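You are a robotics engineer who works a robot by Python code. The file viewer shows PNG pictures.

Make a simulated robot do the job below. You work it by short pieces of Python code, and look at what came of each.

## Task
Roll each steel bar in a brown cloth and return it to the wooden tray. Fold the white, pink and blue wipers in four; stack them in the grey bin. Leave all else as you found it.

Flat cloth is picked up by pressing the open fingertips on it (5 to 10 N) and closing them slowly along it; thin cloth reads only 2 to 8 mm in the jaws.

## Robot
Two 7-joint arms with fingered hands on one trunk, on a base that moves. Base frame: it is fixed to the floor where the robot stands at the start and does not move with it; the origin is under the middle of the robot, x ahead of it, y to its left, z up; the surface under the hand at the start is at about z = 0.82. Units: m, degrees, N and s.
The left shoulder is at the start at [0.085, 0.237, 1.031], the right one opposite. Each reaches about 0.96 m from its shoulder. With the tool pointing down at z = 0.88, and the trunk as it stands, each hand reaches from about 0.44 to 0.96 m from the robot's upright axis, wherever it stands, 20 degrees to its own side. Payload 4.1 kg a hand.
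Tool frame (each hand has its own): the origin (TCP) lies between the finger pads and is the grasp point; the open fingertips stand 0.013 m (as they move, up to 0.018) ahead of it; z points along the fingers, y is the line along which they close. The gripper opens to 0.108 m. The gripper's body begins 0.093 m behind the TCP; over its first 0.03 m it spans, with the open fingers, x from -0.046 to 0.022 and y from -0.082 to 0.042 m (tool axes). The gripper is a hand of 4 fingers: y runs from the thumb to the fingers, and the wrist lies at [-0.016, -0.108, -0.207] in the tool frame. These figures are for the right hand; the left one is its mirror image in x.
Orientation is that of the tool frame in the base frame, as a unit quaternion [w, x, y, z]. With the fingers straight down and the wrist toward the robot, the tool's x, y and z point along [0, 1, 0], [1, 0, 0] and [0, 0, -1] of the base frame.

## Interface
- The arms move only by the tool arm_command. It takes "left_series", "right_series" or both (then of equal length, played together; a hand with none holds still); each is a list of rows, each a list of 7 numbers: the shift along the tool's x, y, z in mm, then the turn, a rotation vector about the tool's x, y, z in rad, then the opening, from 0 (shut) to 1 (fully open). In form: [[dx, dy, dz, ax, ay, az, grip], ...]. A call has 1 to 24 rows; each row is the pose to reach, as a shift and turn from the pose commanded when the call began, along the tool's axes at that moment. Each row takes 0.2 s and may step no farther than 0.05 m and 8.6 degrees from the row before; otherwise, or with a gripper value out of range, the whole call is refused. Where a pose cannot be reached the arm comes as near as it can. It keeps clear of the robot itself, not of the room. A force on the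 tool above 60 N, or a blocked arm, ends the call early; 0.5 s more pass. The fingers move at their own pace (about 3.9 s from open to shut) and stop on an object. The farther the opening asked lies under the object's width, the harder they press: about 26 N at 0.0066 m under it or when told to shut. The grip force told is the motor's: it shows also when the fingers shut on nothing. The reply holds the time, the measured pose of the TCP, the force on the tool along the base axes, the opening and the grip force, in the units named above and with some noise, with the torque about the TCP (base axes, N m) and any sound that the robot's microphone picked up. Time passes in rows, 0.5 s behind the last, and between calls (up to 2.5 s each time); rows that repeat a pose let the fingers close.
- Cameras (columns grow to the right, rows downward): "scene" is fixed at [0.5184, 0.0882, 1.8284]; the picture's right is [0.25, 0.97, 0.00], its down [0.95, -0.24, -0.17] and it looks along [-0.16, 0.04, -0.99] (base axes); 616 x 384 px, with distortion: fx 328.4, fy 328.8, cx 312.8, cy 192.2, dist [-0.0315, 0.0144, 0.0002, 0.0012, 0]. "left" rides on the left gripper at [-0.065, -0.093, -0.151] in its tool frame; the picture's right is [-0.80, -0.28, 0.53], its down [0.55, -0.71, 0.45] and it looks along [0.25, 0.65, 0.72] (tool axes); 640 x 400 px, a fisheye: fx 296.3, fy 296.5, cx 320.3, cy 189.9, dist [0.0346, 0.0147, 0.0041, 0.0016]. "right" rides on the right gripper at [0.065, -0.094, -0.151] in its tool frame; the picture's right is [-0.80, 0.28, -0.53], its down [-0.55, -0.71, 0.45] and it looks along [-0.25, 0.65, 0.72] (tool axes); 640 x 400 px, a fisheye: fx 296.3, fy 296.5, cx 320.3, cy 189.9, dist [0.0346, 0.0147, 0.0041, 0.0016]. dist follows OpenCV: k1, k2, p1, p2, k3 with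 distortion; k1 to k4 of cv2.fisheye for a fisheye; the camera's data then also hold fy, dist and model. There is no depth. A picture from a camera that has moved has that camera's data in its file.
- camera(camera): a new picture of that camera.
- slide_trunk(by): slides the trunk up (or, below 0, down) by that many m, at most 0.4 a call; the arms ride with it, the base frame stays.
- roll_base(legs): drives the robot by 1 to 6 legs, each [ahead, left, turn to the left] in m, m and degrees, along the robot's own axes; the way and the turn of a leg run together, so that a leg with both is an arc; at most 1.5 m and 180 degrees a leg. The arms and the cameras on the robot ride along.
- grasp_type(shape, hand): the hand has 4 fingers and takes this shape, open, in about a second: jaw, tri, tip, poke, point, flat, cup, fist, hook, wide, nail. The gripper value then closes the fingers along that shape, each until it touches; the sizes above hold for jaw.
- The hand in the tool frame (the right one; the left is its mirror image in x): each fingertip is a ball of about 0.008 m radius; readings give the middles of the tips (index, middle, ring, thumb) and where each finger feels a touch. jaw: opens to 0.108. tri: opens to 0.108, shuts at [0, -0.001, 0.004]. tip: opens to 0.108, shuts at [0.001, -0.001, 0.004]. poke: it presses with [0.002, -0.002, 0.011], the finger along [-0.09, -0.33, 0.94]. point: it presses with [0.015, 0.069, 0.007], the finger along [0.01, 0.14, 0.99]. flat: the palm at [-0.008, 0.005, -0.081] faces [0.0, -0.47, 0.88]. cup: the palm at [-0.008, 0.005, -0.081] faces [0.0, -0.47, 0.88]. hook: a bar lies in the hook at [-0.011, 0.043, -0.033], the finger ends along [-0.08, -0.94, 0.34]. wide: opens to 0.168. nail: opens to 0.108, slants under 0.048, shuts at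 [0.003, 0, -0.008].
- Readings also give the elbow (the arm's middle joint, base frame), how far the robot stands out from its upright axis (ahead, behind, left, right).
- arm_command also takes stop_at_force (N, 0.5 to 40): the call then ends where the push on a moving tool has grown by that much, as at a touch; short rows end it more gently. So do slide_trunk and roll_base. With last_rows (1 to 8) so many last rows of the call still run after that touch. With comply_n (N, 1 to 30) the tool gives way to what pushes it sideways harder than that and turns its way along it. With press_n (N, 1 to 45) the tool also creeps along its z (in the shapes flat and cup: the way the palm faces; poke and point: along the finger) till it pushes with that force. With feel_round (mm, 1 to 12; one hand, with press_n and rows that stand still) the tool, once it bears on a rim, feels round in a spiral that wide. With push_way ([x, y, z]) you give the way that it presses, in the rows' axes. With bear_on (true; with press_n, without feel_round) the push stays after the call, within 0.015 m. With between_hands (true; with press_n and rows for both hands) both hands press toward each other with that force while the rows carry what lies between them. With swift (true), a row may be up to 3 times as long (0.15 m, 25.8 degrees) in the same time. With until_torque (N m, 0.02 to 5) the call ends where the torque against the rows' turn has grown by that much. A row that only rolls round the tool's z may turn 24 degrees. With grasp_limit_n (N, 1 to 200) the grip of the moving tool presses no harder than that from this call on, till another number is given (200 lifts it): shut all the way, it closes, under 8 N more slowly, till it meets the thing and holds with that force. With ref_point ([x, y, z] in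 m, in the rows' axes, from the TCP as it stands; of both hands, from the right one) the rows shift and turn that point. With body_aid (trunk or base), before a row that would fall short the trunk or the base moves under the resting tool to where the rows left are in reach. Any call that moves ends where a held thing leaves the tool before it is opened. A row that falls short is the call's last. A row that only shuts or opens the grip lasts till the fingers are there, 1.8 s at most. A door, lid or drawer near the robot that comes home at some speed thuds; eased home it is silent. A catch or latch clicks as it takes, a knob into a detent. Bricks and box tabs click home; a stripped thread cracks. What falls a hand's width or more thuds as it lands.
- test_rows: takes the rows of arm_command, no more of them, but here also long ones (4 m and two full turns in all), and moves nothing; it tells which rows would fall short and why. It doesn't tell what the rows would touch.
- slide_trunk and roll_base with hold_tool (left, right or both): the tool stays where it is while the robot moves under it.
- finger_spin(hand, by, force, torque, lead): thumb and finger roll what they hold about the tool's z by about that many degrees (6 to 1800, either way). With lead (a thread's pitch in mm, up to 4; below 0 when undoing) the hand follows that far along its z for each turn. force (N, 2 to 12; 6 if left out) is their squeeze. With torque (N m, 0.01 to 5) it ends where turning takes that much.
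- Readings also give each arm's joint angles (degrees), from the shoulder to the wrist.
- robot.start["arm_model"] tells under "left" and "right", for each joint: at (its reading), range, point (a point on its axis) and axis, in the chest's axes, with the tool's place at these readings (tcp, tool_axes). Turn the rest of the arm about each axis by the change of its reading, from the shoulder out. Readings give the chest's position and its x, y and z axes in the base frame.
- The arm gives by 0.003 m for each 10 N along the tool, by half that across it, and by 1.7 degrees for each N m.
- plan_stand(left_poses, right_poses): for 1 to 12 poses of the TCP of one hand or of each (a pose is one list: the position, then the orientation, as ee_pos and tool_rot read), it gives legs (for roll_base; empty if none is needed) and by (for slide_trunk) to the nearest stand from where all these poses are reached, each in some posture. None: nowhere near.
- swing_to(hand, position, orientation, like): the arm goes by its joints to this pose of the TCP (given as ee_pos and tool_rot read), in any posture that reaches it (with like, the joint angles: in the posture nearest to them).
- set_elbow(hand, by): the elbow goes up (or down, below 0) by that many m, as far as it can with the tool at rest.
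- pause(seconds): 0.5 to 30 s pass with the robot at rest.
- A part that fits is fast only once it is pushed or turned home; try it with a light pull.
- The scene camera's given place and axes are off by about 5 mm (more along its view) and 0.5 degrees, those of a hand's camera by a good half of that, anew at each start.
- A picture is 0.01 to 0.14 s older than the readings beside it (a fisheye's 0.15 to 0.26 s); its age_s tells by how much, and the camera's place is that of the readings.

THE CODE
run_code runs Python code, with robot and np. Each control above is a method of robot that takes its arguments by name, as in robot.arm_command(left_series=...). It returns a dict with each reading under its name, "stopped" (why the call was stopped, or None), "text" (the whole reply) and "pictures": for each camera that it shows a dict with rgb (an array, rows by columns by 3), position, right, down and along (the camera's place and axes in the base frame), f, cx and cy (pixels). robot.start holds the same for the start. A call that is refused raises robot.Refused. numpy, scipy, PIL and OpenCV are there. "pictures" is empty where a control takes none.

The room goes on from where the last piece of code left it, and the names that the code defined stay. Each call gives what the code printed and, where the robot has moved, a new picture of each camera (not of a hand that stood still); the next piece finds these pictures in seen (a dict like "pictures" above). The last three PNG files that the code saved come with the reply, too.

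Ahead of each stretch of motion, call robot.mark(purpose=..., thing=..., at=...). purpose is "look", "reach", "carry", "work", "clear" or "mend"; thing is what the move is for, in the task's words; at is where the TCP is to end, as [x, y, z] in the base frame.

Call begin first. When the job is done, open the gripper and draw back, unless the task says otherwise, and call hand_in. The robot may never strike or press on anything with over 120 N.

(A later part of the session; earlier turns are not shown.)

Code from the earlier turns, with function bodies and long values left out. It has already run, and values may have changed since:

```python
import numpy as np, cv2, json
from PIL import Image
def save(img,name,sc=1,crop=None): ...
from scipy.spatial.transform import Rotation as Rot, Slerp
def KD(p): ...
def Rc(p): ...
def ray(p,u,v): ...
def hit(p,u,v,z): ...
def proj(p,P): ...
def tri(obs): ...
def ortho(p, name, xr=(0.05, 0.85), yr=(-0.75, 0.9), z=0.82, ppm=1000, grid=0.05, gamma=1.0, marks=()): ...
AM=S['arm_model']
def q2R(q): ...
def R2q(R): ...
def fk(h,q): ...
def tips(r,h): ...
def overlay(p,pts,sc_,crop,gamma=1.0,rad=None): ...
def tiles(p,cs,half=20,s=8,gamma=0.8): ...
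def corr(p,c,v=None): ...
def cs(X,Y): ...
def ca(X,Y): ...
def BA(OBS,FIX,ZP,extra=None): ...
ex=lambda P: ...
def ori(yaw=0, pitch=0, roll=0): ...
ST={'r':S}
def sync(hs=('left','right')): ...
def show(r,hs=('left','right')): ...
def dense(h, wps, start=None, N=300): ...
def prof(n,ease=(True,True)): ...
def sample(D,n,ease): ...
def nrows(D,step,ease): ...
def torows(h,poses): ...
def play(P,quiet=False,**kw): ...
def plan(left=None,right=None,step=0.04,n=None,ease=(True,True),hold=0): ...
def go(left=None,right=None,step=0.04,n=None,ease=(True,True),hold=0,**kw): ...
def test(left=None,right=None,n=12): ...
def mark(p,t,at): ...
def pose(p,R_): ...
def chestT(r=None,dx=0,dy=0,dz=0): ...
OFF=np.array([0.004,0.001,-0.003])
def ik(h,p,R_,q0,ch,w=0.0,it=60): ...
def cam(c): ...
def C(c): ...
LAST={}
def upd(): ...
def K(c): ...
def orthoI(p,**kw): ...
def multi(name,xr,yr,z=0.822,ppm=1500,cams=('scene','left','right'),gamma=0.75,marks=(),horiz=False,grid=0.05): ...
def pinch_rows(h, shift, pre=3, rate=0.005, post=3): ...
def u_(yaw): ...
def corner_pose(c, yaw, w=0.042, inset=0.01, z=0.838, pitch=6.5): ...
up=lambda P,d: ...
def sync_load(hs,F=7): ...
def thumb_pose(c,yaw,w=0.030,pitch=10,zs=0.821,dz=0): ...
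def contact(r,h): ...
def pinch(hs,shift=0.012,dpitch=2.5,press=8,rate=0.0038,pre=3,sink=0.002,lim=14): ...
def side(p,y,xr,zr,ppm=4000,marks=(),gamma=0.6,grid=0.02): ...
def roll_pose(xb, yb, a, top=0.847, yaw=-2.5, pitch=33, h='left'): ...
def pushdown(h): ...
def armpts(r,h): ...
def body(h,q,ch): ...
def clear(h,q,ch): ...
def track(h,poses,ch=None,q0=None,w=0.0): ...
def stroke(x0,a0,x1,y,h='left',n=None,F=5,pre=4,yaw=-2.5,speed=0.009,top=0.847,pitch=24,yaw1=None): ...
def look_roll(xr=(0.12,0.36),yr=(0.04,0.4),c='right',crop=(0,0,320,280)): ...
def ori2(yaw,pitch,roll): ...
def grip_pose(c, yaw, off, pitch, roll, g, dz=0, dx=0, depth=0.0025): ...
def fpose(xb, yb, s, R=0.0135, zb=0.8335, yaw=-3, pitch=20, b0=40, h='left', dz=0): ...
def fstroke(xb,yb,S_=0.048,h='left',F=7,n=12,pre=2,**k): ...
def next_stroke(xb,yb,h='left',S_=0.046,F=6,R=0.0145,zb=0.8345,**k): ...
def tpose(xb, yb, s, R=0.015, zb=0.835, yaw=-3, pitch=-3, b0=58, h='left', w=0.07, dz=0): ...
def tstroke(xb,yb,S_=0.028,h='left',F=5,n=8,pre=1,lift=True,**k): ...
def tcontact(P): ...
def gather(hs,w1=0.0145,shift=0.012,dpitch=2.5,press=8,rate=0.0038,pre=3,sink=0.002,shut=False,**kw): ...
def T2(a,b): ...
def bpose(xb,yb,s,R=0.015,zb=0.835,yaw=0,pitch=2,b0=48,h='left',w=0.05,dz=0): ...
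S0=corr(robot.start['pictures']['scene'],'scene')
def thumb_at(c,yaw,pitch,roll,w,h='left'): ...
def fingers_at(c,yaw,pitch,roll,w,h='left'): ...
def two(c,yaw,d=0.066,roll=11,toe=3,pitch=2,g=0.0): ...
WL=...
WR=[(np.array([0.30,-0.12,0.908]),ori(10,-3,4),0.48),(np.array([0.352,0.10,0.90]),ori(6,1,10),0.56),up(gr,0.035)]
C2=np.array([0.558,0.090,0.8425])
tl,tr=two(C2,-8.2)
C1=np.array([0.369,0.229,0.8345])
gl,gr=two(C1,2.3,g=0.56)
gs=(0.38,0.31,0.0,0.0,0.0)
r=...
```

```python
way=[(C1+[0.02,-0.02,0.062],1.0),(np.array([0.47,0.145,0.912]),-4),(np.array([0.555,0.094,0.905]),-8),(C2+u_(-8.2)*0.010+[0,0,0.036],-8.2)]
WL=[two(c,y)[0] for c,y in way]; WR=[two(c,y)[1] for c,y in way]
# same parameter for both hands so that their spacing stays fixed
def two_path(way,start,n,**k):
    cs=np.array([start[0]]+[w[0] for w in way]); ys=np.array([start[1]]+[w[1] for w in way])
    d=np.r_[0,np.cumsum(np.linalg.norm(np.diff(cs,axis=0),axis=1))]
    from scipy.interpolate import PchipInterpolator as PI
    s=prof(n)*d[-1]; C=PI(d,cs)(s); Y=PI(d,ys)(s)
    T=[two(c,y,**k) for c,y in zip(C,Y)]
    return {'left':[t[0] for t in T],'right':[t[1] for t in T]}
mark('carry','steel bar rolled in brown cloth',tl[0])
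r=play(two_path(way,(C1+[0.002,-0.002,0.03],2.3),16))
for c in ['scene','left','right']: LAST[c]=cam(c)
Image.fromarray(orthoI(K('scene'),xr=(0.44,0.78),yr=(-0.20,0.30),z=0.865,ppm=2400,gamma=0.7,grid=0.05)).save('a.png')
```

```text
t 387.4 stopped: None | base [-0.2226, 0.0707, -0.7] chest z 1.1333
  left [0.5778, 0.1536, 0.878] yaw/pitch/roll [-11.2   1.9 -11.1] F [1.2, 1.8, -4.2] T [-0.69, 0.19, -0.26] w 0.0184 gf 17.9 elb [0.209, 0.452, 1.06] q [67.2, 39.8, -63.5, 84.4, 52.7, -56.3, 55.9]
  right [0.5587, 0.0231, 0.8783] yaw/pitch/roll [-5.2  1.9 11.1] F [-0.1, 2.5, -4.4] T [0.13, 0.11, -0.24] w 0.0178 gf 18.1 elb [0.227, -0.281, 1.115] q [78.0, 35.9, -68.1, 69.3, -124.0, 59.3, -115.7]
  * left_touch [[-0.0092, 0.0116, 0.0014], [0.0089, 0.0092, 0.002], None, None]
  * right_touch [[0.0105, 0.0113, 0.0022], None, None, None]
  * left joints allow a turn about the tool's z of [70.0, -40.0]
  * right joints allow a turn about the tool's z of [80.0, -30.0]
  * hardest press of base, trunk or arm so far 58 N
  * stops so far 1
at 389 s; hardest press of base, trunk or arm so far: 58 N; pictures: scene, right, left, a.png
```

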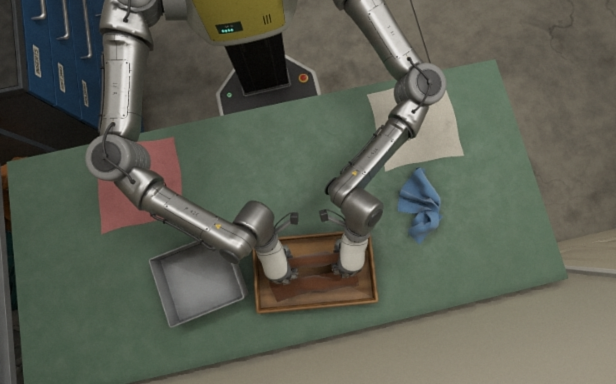

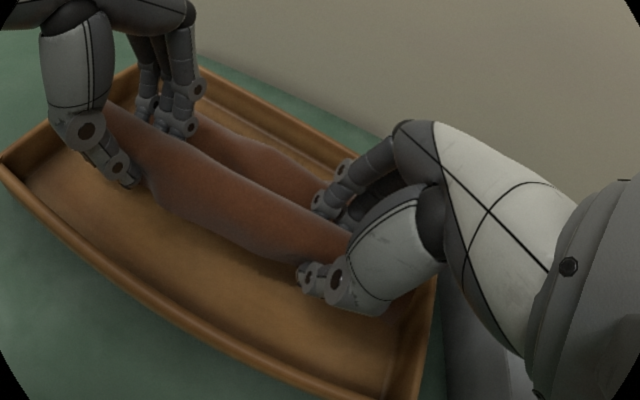

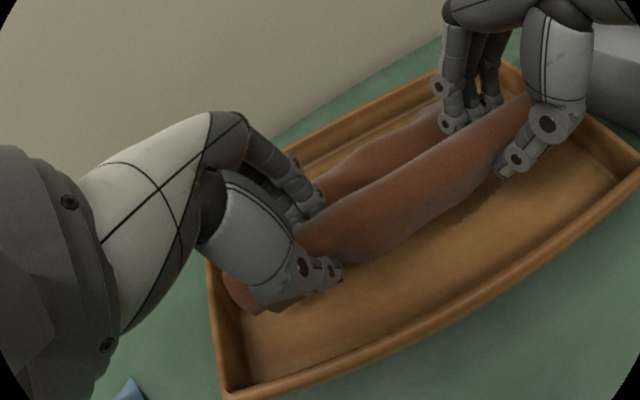

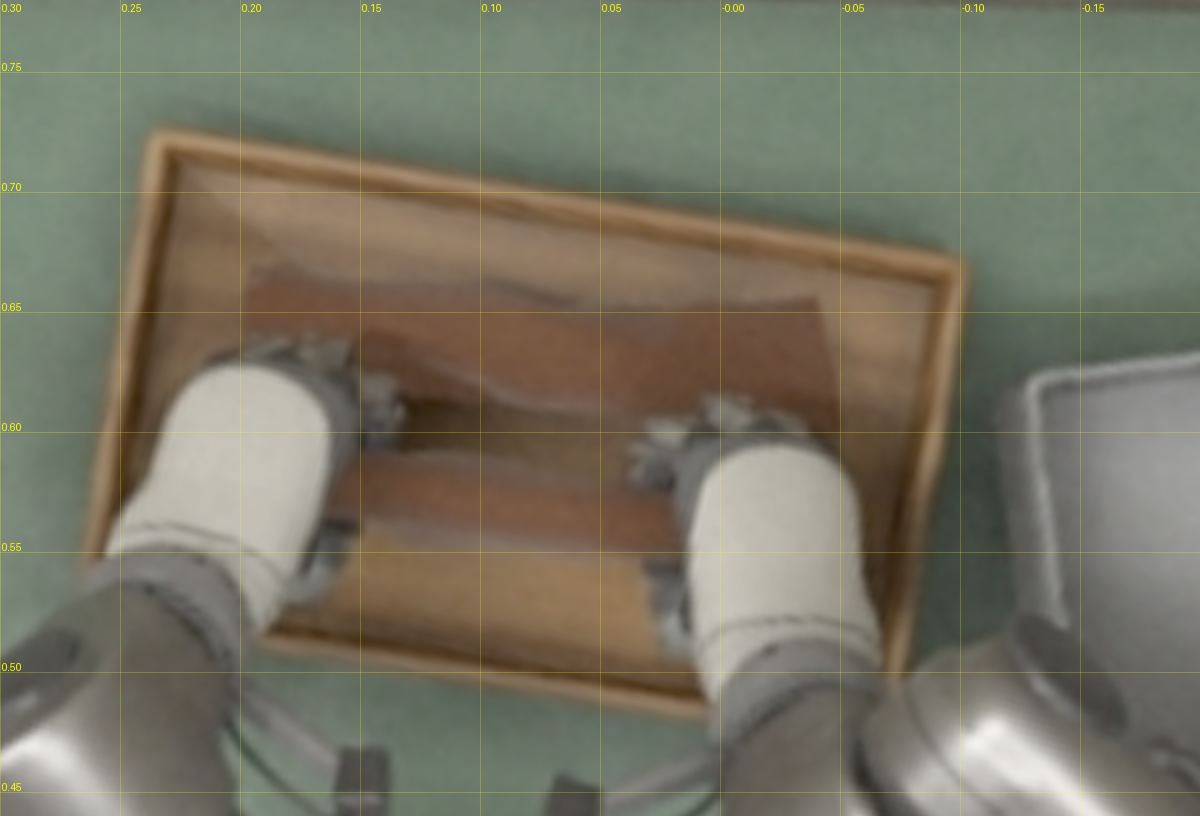

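```python
C2=np.array([0.558,0.090,0.8432])
r=play(two_path([(C2+u_(-8.2)*0.003+[0,0,0.016],-8.2),(C2,-8.2)],(C2+u_(-8.2)*0.010+[0,0,0.036],-8.2),6))
tl,tr=two(C2,-8.2)
mark('clear','steel bar rolled in brown cloth',tl[0]+[0,0,0.06])
seq=[(0,0.24),(0.0005,0.32),(0.001,0.39),(0.002,0.42),(0.010,0.43),(0.024,0.43),(0.042,0.43),(0.056,0.43),(0.062,0.43)]
r=play({'left':[(tl[0]+[0,0,dz],tl[1],g) for dz,g in seq],'right':[(tr[0]+[0,0,dz],tr[1],g) for dz,g in seq]})
for c in ['scene','left','right']: LAST[c]=cam(c)
multi('c.png',(0.47,0.73),(-0.12,0.28),z=0.845,ppm=2400,gamma=0.6,horiz=False,grid=0.02)
```

```text
t 391.4 stopped: None | base [-0.2226, 0.0707, -0.7] chest z 1.1333
  left [0.5674, 0.155, 0.8432] yaw/pitch/roll [-11.2   2.  -11. ] F [1.5, 1.7, -2.5] T [-0.41, 0.28, -0.07] w 0.0182 gf 18.0 elb [0.201, 0.456, 1.038] q [63.8, 39.3, -64.0, 85.2, 48.9, -54.6, 57.3]
  right [0.5483, 0.0246, 0.8437] yaw/pitch/roll [-5.2  1.9 11.1] F [0.5, 0.2, -4.5] T [0.19, -0.02, -0.06] w 0.0178 gf 18.2 elb [0.224, -0.283, 1.098] q [75.6, 35.3, -69.6, 70.7, -127.0, 57.6, -112.7]
  * left_touch [[-0.0089, 0.0117, 0.0014], [0.0121, 0.012, 0.0081], None, None]
  * right_touch [[0.0099, 0.0112, 0.0022], None, None, None]
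  * left joints allow a turn about the tool's z of [70.0, -40.0]
  * right joints allow a turn about the tool's z of [80.0, -30.0]
  * hardest press of base, trunk or arm so far 58 N
  * stops so far 1
t 394.9 stopped: None | base [-0.2226, 0.0707, -0.7] chest z 1.134
  left [0.5673, 0.1554, 0.905] yaw/pitch/roll [-11.2   2.  -11. ] F [1.2, 2.8, -1.8] T [-0.52, 0.07, -0.21] w 0.0442 gf 0.0 elb [0.207, 0.462, 1.073] q [68.3, 41.8, -62.5, 88.0, 53.8, -59.0, 56.9]
  right [0.5485, 0.0244, 0.9055] yaw/pitch/roll [-5.2  1.9 11.1] F [0.3, -0.1, -0.4] T [0.13, 0.16, 0.05] w 0.0443 gf 0.1 elb [0.226, -0.2869, 1.132] q [79.9, 37.5, -68.1, 72.3, -122.6, 61.7, -114.6]
  * left joints allow a turn about the tool's z of [80.0, -40.0]
  * right joints allow a turn about the tool's z of [90.0, -30.0]
  * hardest press of base, trunk or arm so far 58 N
  * stops so far 1
at 395 s; hardest press of base, trunk or arm so far: 58 N; pictures: scene, right, left, c.png
```

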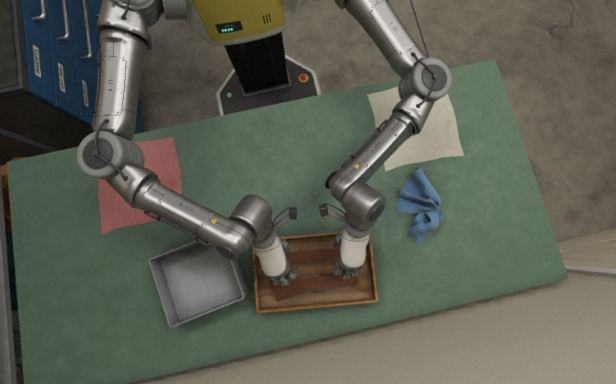

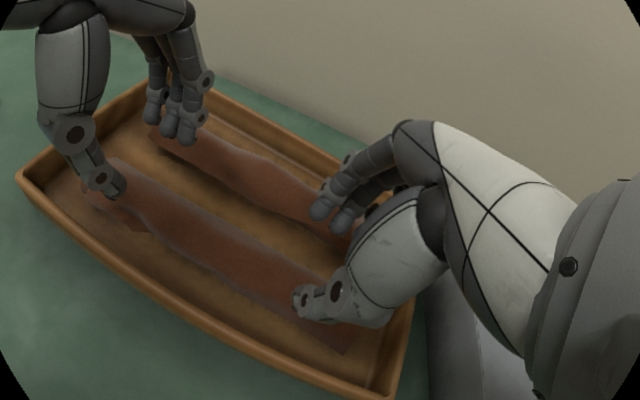

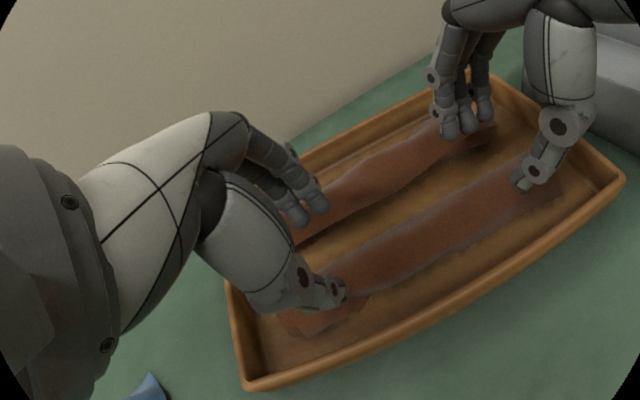

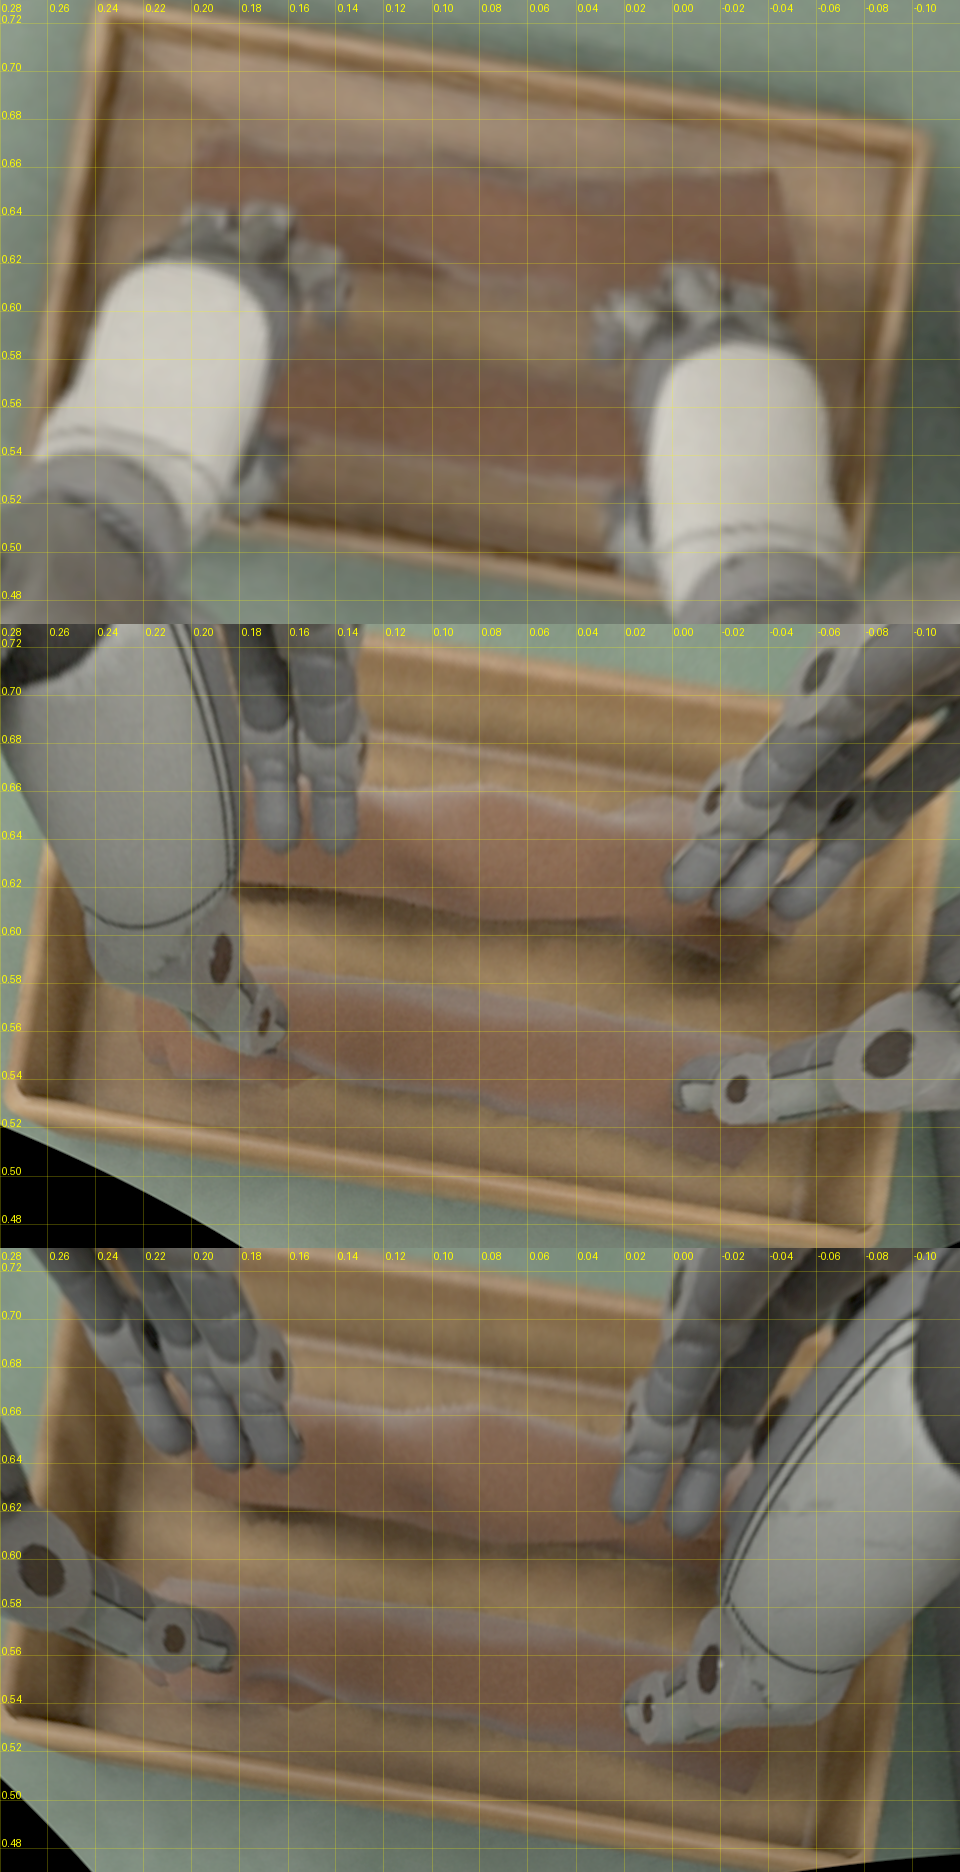

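```python
sync()
Image.fromarray(orthoI(S0,xr=(0.05,0.66),yr=(0.30,0.72),z=0.822,ppm=2200,gamma=1.0,grid=0.02)).save('a.png')
Image.fromarray(orthoI(K('scene'),xr=(0.05,0.66),yr=(0.30,0.72),z=0.822,ppm=2200,gamma=1.0,grid=0.02)).save('b.png')
def pair(c,yaw,d,roll=0,toe=0,pitch=1,g=0.0):
    c=np.array(c,float); v=u_(yaw+90)
    return (c+v*d,ori(yaw-toe,pitch,-roll),g),(c-v*d,ori(yaw+toe,pitch,roll),g)
seqs=[pair([0.40,0.30,0.92],-4,0.10),pair([0.236,0.51,0.87],-2.7,0.11),pair([0.236,0.51,0.834],-2.7,0.11),pair([0.236,0.51,0.98],-2.7,0.11),pair([0.25,0.25,0.97],-55,0.11),pair([0.31,0.15,0.84],-55,0.11),pair([0.275,0.20,0.88],35,0.05,9,10),pair([0.275,0.20,0.834],35,0.05,9,10)]
for dx,dy in((0,0),(-0.08,0.12),(-0.1,0.25)):
    print(dx,dy); ch=chestT(dx=dx,dy=dy)
    track('left',[s[0] for s in seqs],ch); track('right',[s[1] for s in seqs],ch)
```

```text
0 0
  left [0.407 0.4   0.92 ] err 0.0000 [ 52.  80. -57. 124.  52. -62.  62.] elb [0.04 0.65 1.13] clear (0.185, 'tray') (0.224, 'table')
  left [0.241 0.62  0.87 ] err 0.0001 [ 25. 117. -69. 123.  31. -10.  74.] elb [-0.14  0.66  1.28] clear (0.171, 'table') (0.171, 'table')
  left [0.241 0.62  0.834] err 0.0001 [ 31. 112. -79. 119.  14.  -9.  87.] elb [-0.13  0.67  1.25] clear (0.133, 'table') (0.133, 'table')
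  left [0.241 0.62  0.98 ] err 0.0001 [  0. 139. -43. 126.  65.   4.  57.] elb [-0.12  0.57  1.41] clear (0.158, 'table') (0.287, 'table')
  left [0.34  0.313 0.97 ] err 0.0064 [-44. 147.  17. 114.  21.  18.  83.] elb [0.04 0.53 1.38] clear (0.269, 'table') (0.269, 'table')
  left [0.4   0.213 0.84 ] err 0.1693 [-66. 147.  46. 107.  37.   0.  66.] elb [0.08 0.54 1.31] clear (0.215, 'table') (0.236, 'table')
  left [0.246 0.241 0.88 ] err 0.1050 [-66. 147.  46. 144.  33. -71. 155.] elb [0.08 0.54 1.31] clear (0.186, 'table') (0.21, 'table')
  left [0.246 0.241 0.834] err 0.1403 [-66. 147.  39. 144.  23. -70. 164.] elb [0.08 0.54 1.31] clear (0.19, 'table') (0.19, 'table')
  right [0.393 0.2   0.92 ] err 0.0000 [  92.   18.  -73.   82. -126.   87.  -94.] elb [ 0.25 -0.14  1.16] clear (0.187, 'tray') (0.227, 'table')
  right [0.231 0.4   0.87 ] err 0.0000 [  97.  -15.  -73.   64. -130.   94.  -81.] elb [0.17 0.07 1.13] clear (0.177, 'table') (0.177, 'table')
  right [0.231 0.4   0.834] err 0.0000 [  94.  -17.  -76.   63. -132.   91.  -80.] elb [0.17 0.07 1.11] clear (0.141, 'table') (0.141, 'table')
  right [0.231 0.4   0.98 ] err 0.0000 [ 106.  -11.  -64.   65. -125.  100.  -86.] elb [0.18 0.06 1.19] clear (0.166, 'table') (0.287, 'table')
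  right [0.16  0.187 0.97 ] err 0.0002 [109.   5. -79.  94. -88. 115. -18.] elb [ 0.22 -0.03  1.25] clear (0.277, 'table') (0.277, 'table')
  right [0.22  0.087 0.84 ] err 0.0000 [  96.   15.  -93.  103. -102.  105.  -20.] elb [ 0.25 -0.12  1.18] clear (0.147, 'table') (0.147, 'table')
  right [0.304 0.159 0.88 ] err 0.0000 [ 101.   36. -101.  102. -107.   31. -122.] elb [ 0.23 -0.24  1.25] clear (0.157, 'table') (0.196, 'table')
  right [0.304 0.159 0.834] err 0.0001 [  97.   34. -101.  100. -115.   30. -117.] elb [ 0.24 -0.23  1.21] clear (0.15, 'table') (0.15, 'table')
-0.08 0.12
  left [0.407 0.4   0.92 ] err 0.0000 [ 64.  59. -63. 110.  49. -71.  65.] elb [0.07 0.68 1.1 ] clear (0.188, 'table') (0.211, 'table')
  left [0.241 0.62  0.87 ] err 0.0000 [ 34.  98. -58. 129.  43. -41.  66.] elb [-0.15  0.8   1.19] clear (0.173, 'table') (0.173, 'table')
  left [0.241 0.62  0.834] err 0.0001 [ 30.  95. -59. 127.  36. -40.  69.] elb [-0.14  0.8   1.16] clear (0.136, 'table') (0.136, 'table')
  left [0.241 0.62  0.98 ] err 0.0000 [ 45. 106. -53. 132.  66. -47.  55.] elb [-0.17  0.79  1.24] clear (0.161, 'table') (0.287, 'table')
  left [0.34  0.313 0.97 ] err 0.0000 [ 68.  60. -56. 115.  80. -60.  15.] elb [0.08 0.68 1.12] clear (0.24, 'table') (0.24, 'table')
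  left [0.4   0.213 0.84 ] err 0.0000 [ 65.  40. -65.  95.  66. -53.  14.] elb [0.13 0.58 1.04] clear (0.147, 'table') (0.147, 'table')
  left [0.246 0.241 0.88 ] err 0.0002 [  57.   35.  -66.  132.   30. -115.  117.] elb [0.11 0.56 0.98] clear (0.077, 'table') (0.099, 'table')
  left [0.246 0.241 0.834] err 0.0001 [  54.   35.  -71.  129.   24. -110.  118.] elb [0.1  0.57 0.96] clear (0.079, 'table') (0.079, 'table')
  right [0.393 0.2   0.92 ] err 0.0000 [  87.   32.  -72.   82. -125.   78. -106.] elb [ 0.16 -0.12  1.16] clear (0.209, 'tray') (0.227, 'table')
  right [0.231 0.4   0.87 ] err 0.0000 [  91.    5.  -75.   81. -131.   92.  -84.] elb [0.16 0.06 1.13] clear (0.177, 'table') (0.177, 'table')
  right [0.231 0.4   0.834] err 0.0000 [  88.    3.  -78.   80. -133.   89.  -83.] elb [0.15 0.07 1.11] clear (0.141, 'table') (0.141, 'table')
  right [0.231 0.4   0.98 ] err 0.0000 [  99.    8.  -67.   82. -123.   97.  -88.] elb [0.16 0.06 1.19] clear (0.166, 'table') (0.287, 'table')
  right [0.16  0.187 0.97 ] err 0.0002 [101.  25. -80. 105. -96. 115. -29.] elb [ 0.16 -0.05  1.24] clear (0.277, 'table') (0.277, 'table')
  right [0.22  0.087 0.84 ] err 0.0000 [  89.   35.  -91.  107. -113.  103.  -36.] elb [ 0.16 -0.14  1.17] clear (0.147, 'table') (0.147, 'table')
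  right [0.304 0.159 0.88 ] err 0.0000 [  88.   51.  -95.   94.  -84.   31. -164.] elb [ 0.12 -0.23  1.19] clear (0.157, 'table') (0.189, 'bin')
  right [0.304 0.159 0.834] err 0.0001 [  85.   49.  -97.   92.  -88.   27. -163.] elb [ 0.13 -0.23  1.17] clear (0.15, 'table') (0.15, 'table')
-0.1 0.25
  left [0.407 0.4   0.92 ] err 0.0000 [ 71.  43. -67. 102.  45. -78.  72.] elb [0.12 0.71 1.08] clear (0.187, 'table') (0.199, 'table')
  left [0.241 0.62  0.87 ] err 0.0000 [ 45.  81. -61. 135.  37. -64.  75.] elb [-0.08  0.91  1.11] clear (0.17, 'table') (0.17, 'table')
  left [0.241 0.62  0.834] err 0.0001 [ 41.  78. -63. 132.  32. -62.  76.] elb [-0.08  0.9   1.09] clear (0.134, 'table') (0.134, 'table')
  left [0.241 0.62  0.98 ] err 0.0000 [ 57.  87. -55. 138.  57. -69.  71.] elb [-0.09  0.91  1.18] clear (0.159, 'table') (0.281, 'table')
  left [0.34  0.313 0.97 ] err 0.0001 [ 77.  44. -63. 106.  73. -61.  25.] elb [0.12 0.71 1.13] clear (0.24, 'table') (0.241, 'table')
  left [0.4   0.213 0.84 ] err 0.0000 [ 74.  23. -71.  79.  65. -51.  19.] elb [0.14 0.59 1.06] clear (0.147, 'table') (0.147, 'table')
  left [0.246 0.241 0.88 ] err 0.0003 [  66.   18.  -70.  114.   32. -115.  121.] elb [0.13 0.57 1.  ] clear (0.096, 'table') (0.11, 'table')
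  left [0.246 0.241 0.834] err 0.0001 [  63.   18.  -74.  111.   28. -111.  122.] elb [0.12 0.57 0.98] clear (0.09, 'table') (0.09, 'table')
  right [0.393 0.2   0.92 ] err 0.0002 [  82.   48.  -71.   87. -122.   71. -115.] elb [ 0.11 -0.09  1.16] clear (0.221, 'tray') (0.227, 'table')
  right [0.231 0.4   0.87 ] err 0.0000 [  85.   23.  -75.  100. -131.   91.  -85.] elb [0.15 0.06 1.13] clear (0.177, 'table') (0.177, 'table')
  right [0.231 0.4   0.834] err 0.0000 [  82.   22.  -78.   99. -134.   89.  -84.] elb [0.15 0.06 1.11] clear (0.141, 'table') (0.141, 'table')
  right [0.231 0.4   0.98 ] err 0.0000 [  93.   27.  -68.  100. -121.   96.  -89.] elb [0.15 0.06 1.19] clear (0.166, 'table') (0.287, 'table')
  right [0.16  0.187 0.97 ] err 0.0002 [  94.   45.  -77.  118. -103.  115.  -38.] elb [ 0.12 -0.06  1.23] clear (0.277, 'table') (0.277, 'table')
  right [0.22  0.087 0.84 ] err 0.0000 [  81.   55.  -87.  114. -122.   99.  -49.] elb [ 0.08 -0.13  1.17] clear (0.147, 'table') (0.147, 'table')
  right [0.304 0.159 0.88 ] err 0.0756 [  57.   59.  -54.   91.  -88.   54. -172.] elb [ 0.03 -0.19  1.07] clear (0.157, 'table') (0.172, 'bin')
  right [0.304 0.159 0.834] err 0.0879 [  54.   57.  -56.   89.  -90.   50. -172.] elb [ 0.02 -0.19  1.04] clear (0.14, 'bin') (0.14, 'bin')
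at 395 s; hardest press of base, trunk or arm so far: 58 N; pictures: a.png, b.png
```

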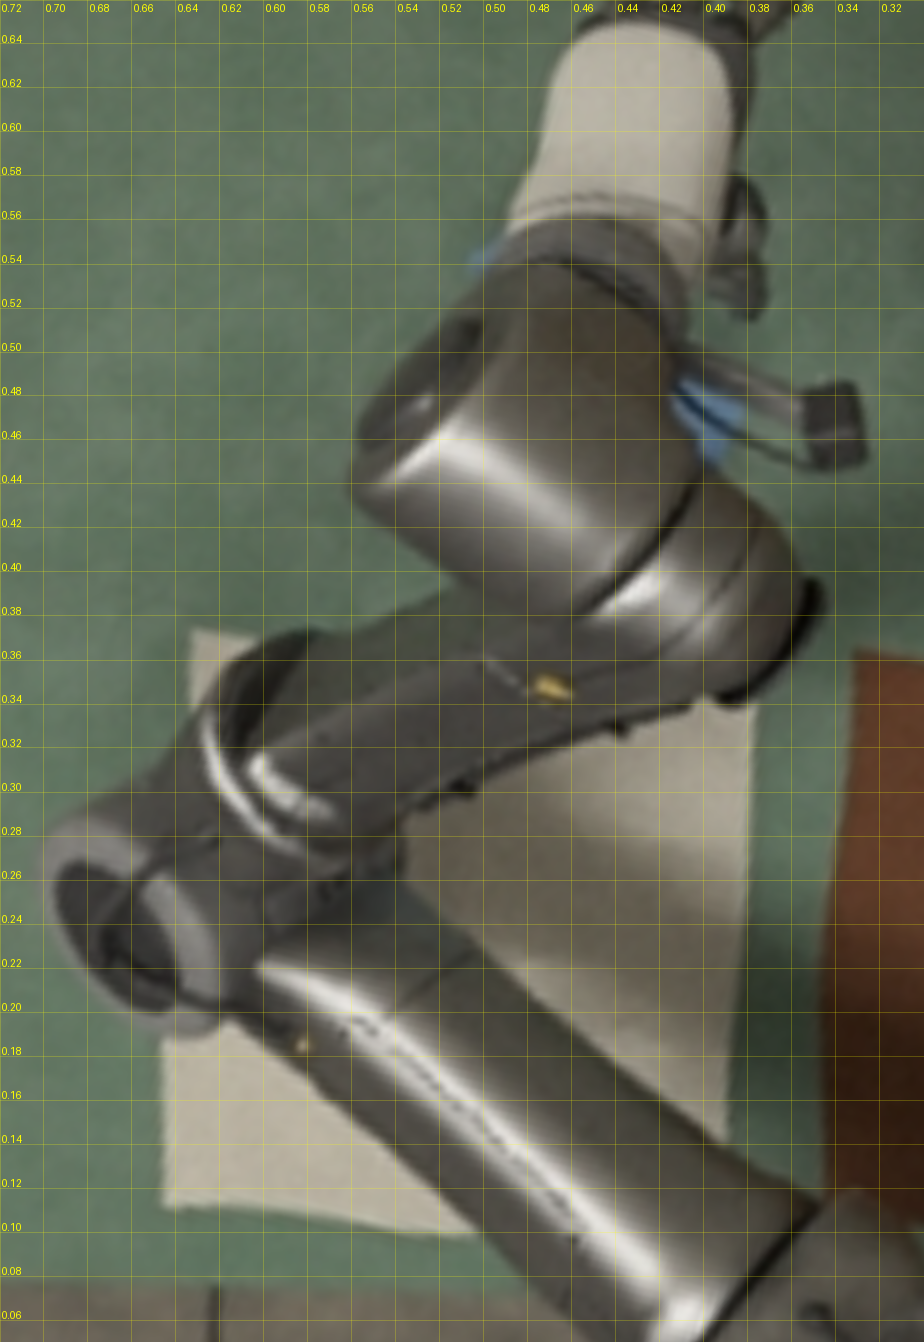

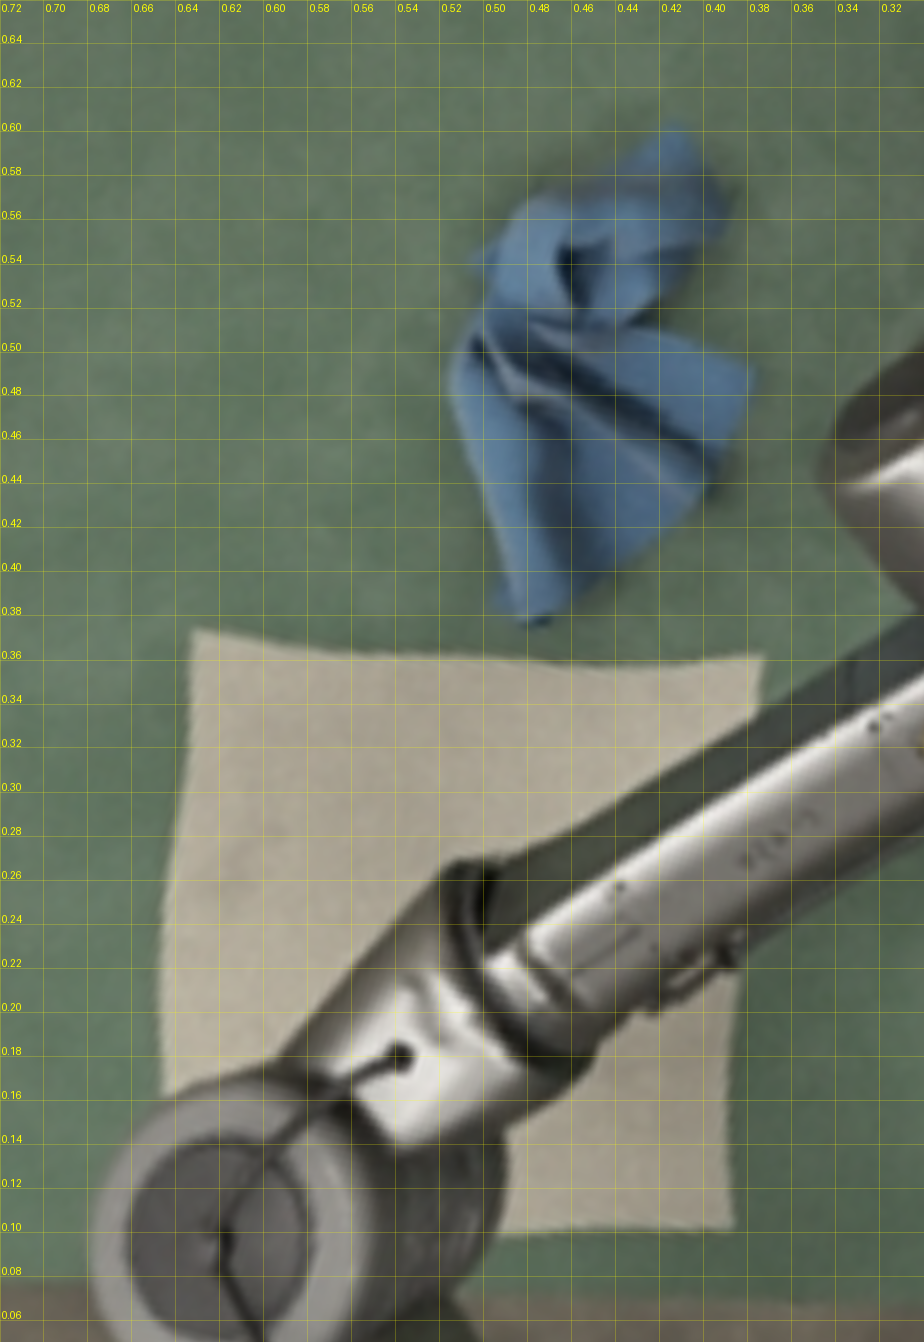

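```python
def chestB(bx,by,hd,z=1.134):
    Rz=Rot.from_euler('z',hd,degrees=True).as_matrix(); return np.array([bx+0.002,by-0.003,z]),Rz
def run_seq(h,poses,ch,q0,w=0.05,sub=4):
    q=np.array(q0,float); t,Rr,_,_=fk(h,q); p0=ch[1]@t+ch[0]+OFF; R0=ch[1]@Rr; out=[]; rg=np.array(AM[h]['range'])
    for P_ in poses:
        p,R_=P_[0],P_[1]; sl=Slerp([0,1],Rot.from_matrix([R0,R_])); m=999; e_=0; cl=9
        for s in np.linspace(0,1,sub+1)[1:]:
            q,e,pts=ik(h,p0+(np.array(p)-p0)*s,sl(s).as_matrix(),q,ch,w,it=30); e_=max(e_,e)
            mm=np.minimum(q-rg[:,0],rg[:,1]-q); mm[3]=min(q[3]-20,rg[3,1]-q[3]); mm=np.r_[mm,abs(q[5])-12]; m=min(m,mm.min()); cl=min(cl,clear(h,q,ch)[0])
        out.append((e_,m,int(mm.argmin()),cl,q.copy())); p0=np.array(p);R0=R_
    return out
qL=np.array(ST['r']['left_joint angles']);qR=np.array(ST['r']['right_joint angles'])
res=[]
for bx in(-0.44,-0.36):
  for by in(0.30,0.42):
    for psi in(15,30,45):
      for cy in(0.30,0.42,0.54):
        ch=chestB(bx,by,0); c=np.array([0.235,cy]); u=u_(psi-90)[:2]
        S_=[pair([0.236,0.51,0.834],-2.7,0.11),pair([0.236,0.51,0.98],-2.7,0.11),pair([*(c-u*0.07),0.97],psi-90,0.11),pair([*(c+u*0.065),0.84],psi-90,0.11),pair([*c,0.88],psi,0.05,9,10),pair([*c,0.834],psi,0.05,9,10),pair([*c,0.98],psi,0.05,9,10)]
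        a=run_seq('left',[s[0] for s in S_],ch,qL,sub=3);b=run_seq('right',[s[1] for s in S_],ch,qR,sub=3)
        e=max(x[0] for x in a[1:]+b[1:]); ml=min(a[1:],key=lambda x:x[1]); mr=min(b[1:],key=lambda x:x[1])
        res.append((round(min(ml[1],mr[1])-e*1000,1),bx,by,psi,cy,round(e,4),round(ml[1]),ml[2],round(mr[1]),mr[2],min(x[3] for x in a[1:])))
for x in sorted(res,reverse=True)[:14]: print(x)
```

```text
(np.float64(17.2), -0.44, 0.3, 15, 0.3, np.float64(0.0), 22, 3, 17, 5, 0.128)
(np.float64(16.5), -0.44, 0.42, 15, 0.42, np.float64(0.0), 22, 3, 16, 5, 0.128)
(np.float64(12.1), -0.36, 0.3, 15, 0.3, np.float64(0.0), 12, 3, 16, 7, 0.121)
(np.float64(11.4), -0.36, 0.42, 15, 0.42, np.float64(0.0), 11, 3, 16, 7, 0.126)
(np.float64(10.8), -0.44, 0.3, 15, 0.42, np.float64(0.0), 23, 3, 11, 5, 0.13)
(np.float64(10.5), -0.44, 0.42, 15, 0.54, np.float64(0.0), 23, 3, 11, 5, 0.13)
(np.float64(9.8), -0.36, 0.42, 15, 0.3, np.float64(0.0), 11, 3, 10, 7, 0.127)
(np.float64(9.6), -0.36, 0.42, 30, 0.42, np.float64(0.0), 10, 5, 13, 6, 0.131)
(np.float64(8.5), -0.36, 0.3, 30, 0.3, np.float64(0.0), 9, 5, 13, 6, 0.122)
(np.float64(7.4), -0.36, 0.42, 15, 0.54, np.float64(0.0), 7, 3, 14, 5, 0.128)
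(np.float64(7.4), -0.36, 0.3, 15, 0.42, np.float64(0.0), 7, 3, 15, 5, 0.128)
(np.float64(6.9), -0.44, 0.3, 30, 0.54, np.float64(0.0), 20, 3, 7, 6, 0.129)
(np.float64(6.0), -0.44, 0.42, 30, 0.54, np.float64(0.0), 20, 3, 6, 6, 0.128)
(np.float64(6.0), -0.44, 0.3, 30, 0.42, np.float64(0.0), 20, 3, 6, 6, 0.128)
at 395 s; hardest press of base, trunk or arm so far: 58 N; pictures: none, as the robot has not moved
```

```python
def drive(bx,by,hd=None,**k):
    x,y,h0=ST['r']['robot x, y, heading']; hd=h0 if hd is None else hd
    th=np.radians(hd-h0); d=Rot.from_euler('z',-h0,degrees=True).apply([bx-x,by-y,0])[:2]
    if abs(th)>1e-3:
        A=np.array([[np.sin(th),-(1-np.cos(th))],[1-np.cos(th),np.sin(th)]])/th; d=np.linalg.solve(A,d)
    r=robot.roll_base(legs=[[float(d[0]),float(d[1]),float(hd-h0)]],**k); ST['r']=r; sync(); show(r); return r
mark('reach','white wiper',[0.35,0.445,0.905])
r=drive(-0.44,0.36)
for c in ['scene','left','right']: LAST[c]=cam(c)
multi('c.png',(0.06,0.42),(0.33,0.69),z=0.822,ppm=1800,gamma=1.0,horiz=True,grid=0.02)
```

```text
t 397.6 stopped: None | base [-0.441, 0.3559, -0.9] chest z 1.1341
  left [0.3512, 0.4409, 0.9059] yaw/pitch/roll [-11.5   2.  -11. ] F [1.0, 1.5, -0.6] T [-0.27, 0.02, -0.11] w 0.0442 gf 0.0 elb [-0.007, 0.748, 1.073] q [68.4, 41.8, -62.5, 88.1, 53.8, -59.0, 57.0]
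  right [0.3313, 0.3101, 0.9064] yaw/pitch/roll [-5.4  1.9 11.1] F [0.0, -1.3, -1.2] T [0.21, -0.03, 0.08] w 0.0443 gf 0.0 elb [0.009, -0.002, 1.132] q [79.9, 37.6, -68.1, 72.6, -122.7, 61.8, -114.5]
  * hardest press of base, trunk or arm so far 58 N
  * stops so far 1
at 398 s; hardest press of base, trunk or arm so far: 58 N; pictures: scene, right, left, c.png
```

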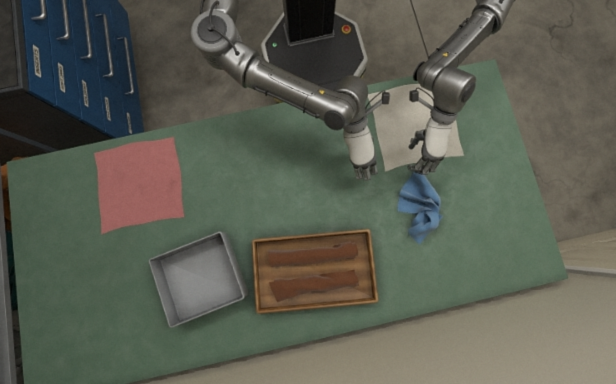

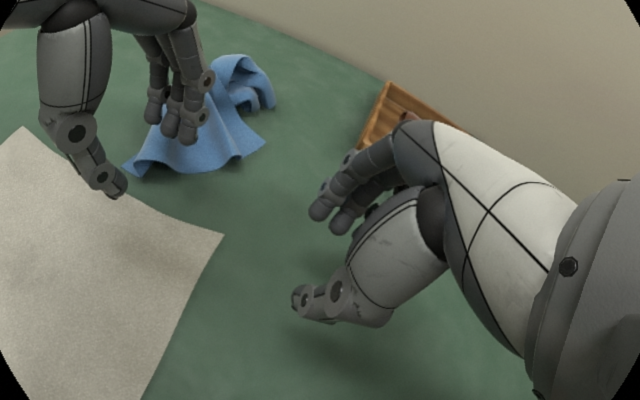

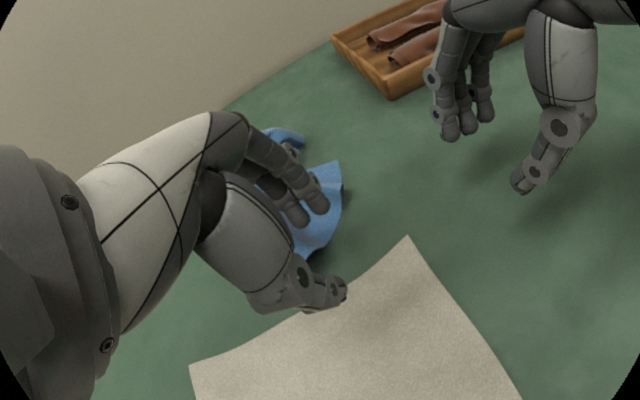

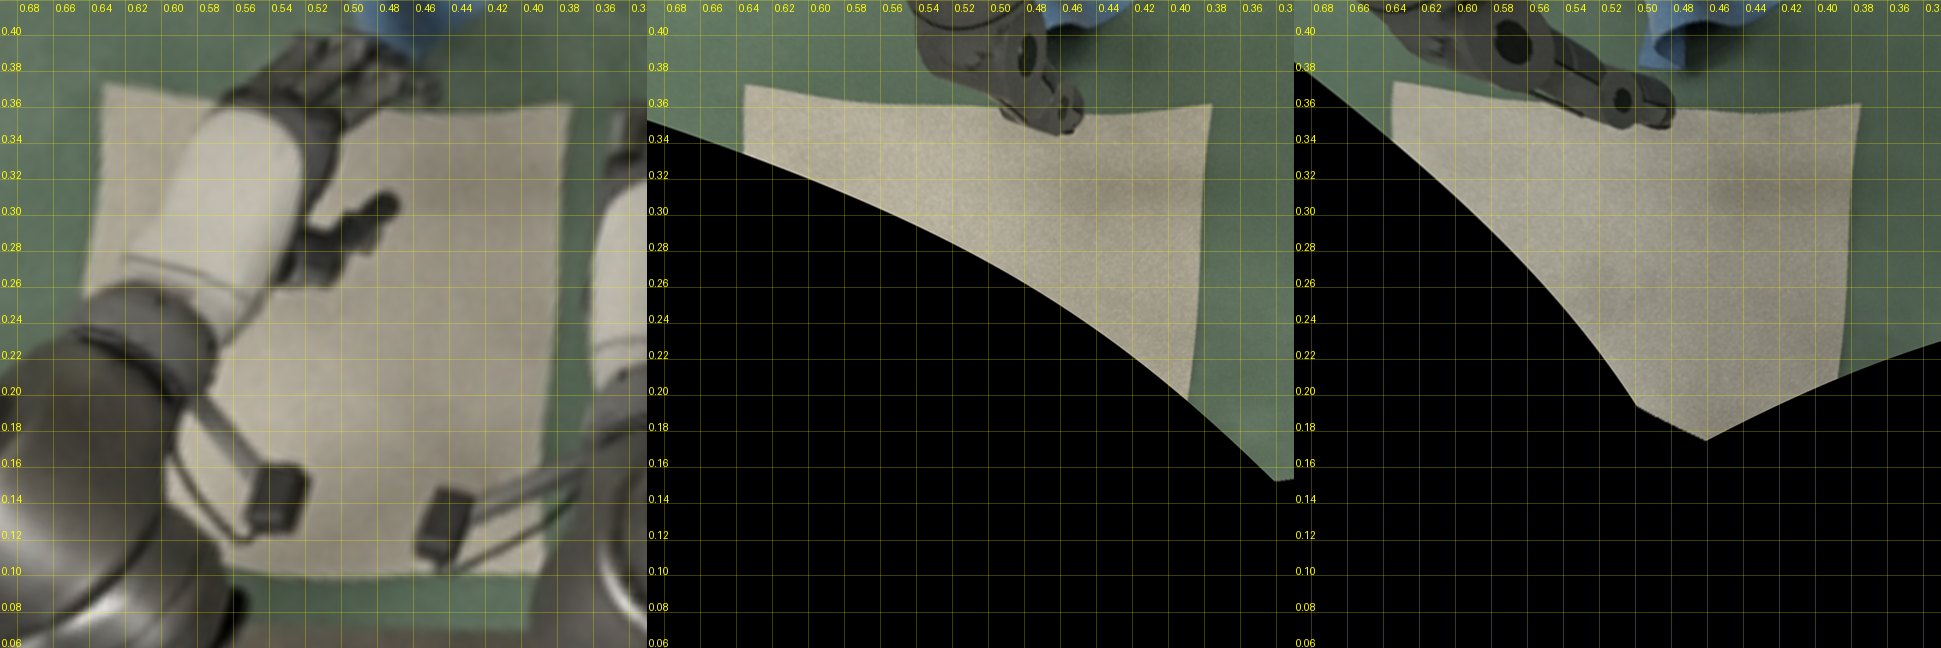

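```python
w0=0.066
gl=(np.array([0.2395,0.622,0.8345]),ori(-2.7,0.8),w0/0.108); gr=(np.array([0.2295,0.408,0.8345]),ori(-2.7,0.8),w0/0.108)
mark('reach','white wiper',gl[0])
r=go(left=[(np.array([0.275,0.575,0.893]),ori(-5,1,-3),gl[2]),up(gl,0.026),gl],right=[(np.array([0.262,0.385,0.893]),ori(-3,1,3),gr[2]),up(gr,0.026),gr],step=0.032,quiet=True)
print(r['stopped'])
mark('work','white wiper',gl[0]+[-0.010,0,0])
r=gather(['left','right'],w1=0.018,shift=-0.009,dpitch=1.4,press=10,pre=3,sink=0.001)
def both(name='b.png',sc=4):
    for c in ['scene','left','right']: LAST[c]=cam(c)
    Image.fromarray(np.vstack([overlay(K('left'),[],2,(0,0,640,400),1.0),overlay(K('right'),[],2,(0,0,640,400),1.0)])).save(name)
both()
```

```text
None
t 403.7 stopped: None | base [-0.4409, 0.3558, -0.9] chest z 1.1346
  left [0.2322, 0.6214, 0.8314] yaw/pitch/roll [-2.9  2.8 -0.1] F [3.6, 2.3, 12.4] T [-0.58, -0.07, -0.27] w 0.0162 gf 6.5 elb [-0.125, 0.888, 1.052] q [49.0, 63.9, -62.4, 113.9, 35.5, -62.9, 68.6]
  right [0.2222, 0.408, 0.8316] yaw/pitch/roll [-2.8  2.7  0.3] F [3.7, 0.3, 12.3] T [0.21, -0.25, -0.09] w 0.0168 gf 5.4 elb [0.026, 0.081, 1.117] q [82.4, 25.0, -78.0, 83.3, -133.9, 75.6, -96.4]
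  * left joints allow a turn about the tool's z of [220.0, -50.0]
  * right joints allow a turn about the tool's z of [100.0, -50.0]
  * hardest press of base, trunk or arm so far 58 N
  * stops so far 1
left [[-0.0077, 0.0117, 0.0036], [0.0101, 0.0136, 0.0034], [0.027, 0.0118, 0.002], [-0.0018, -0.0034, -0.0007]] tips z [0.8284 0.8286 0.8299 0.8319]
right [[0.0086, 0.0134, 0.0028], [-0.0093, 0.0152, 0.0031], [-0.026, 0.0117, -0.0004], [0.0026, -0.0036, -0.0015]] tips z [0.8295 0.8292 0.8324 0.8329]
at 404 s; hardest press of base, trunk or arm so far: 58 N; pictures: scene, right, left, b.png
```

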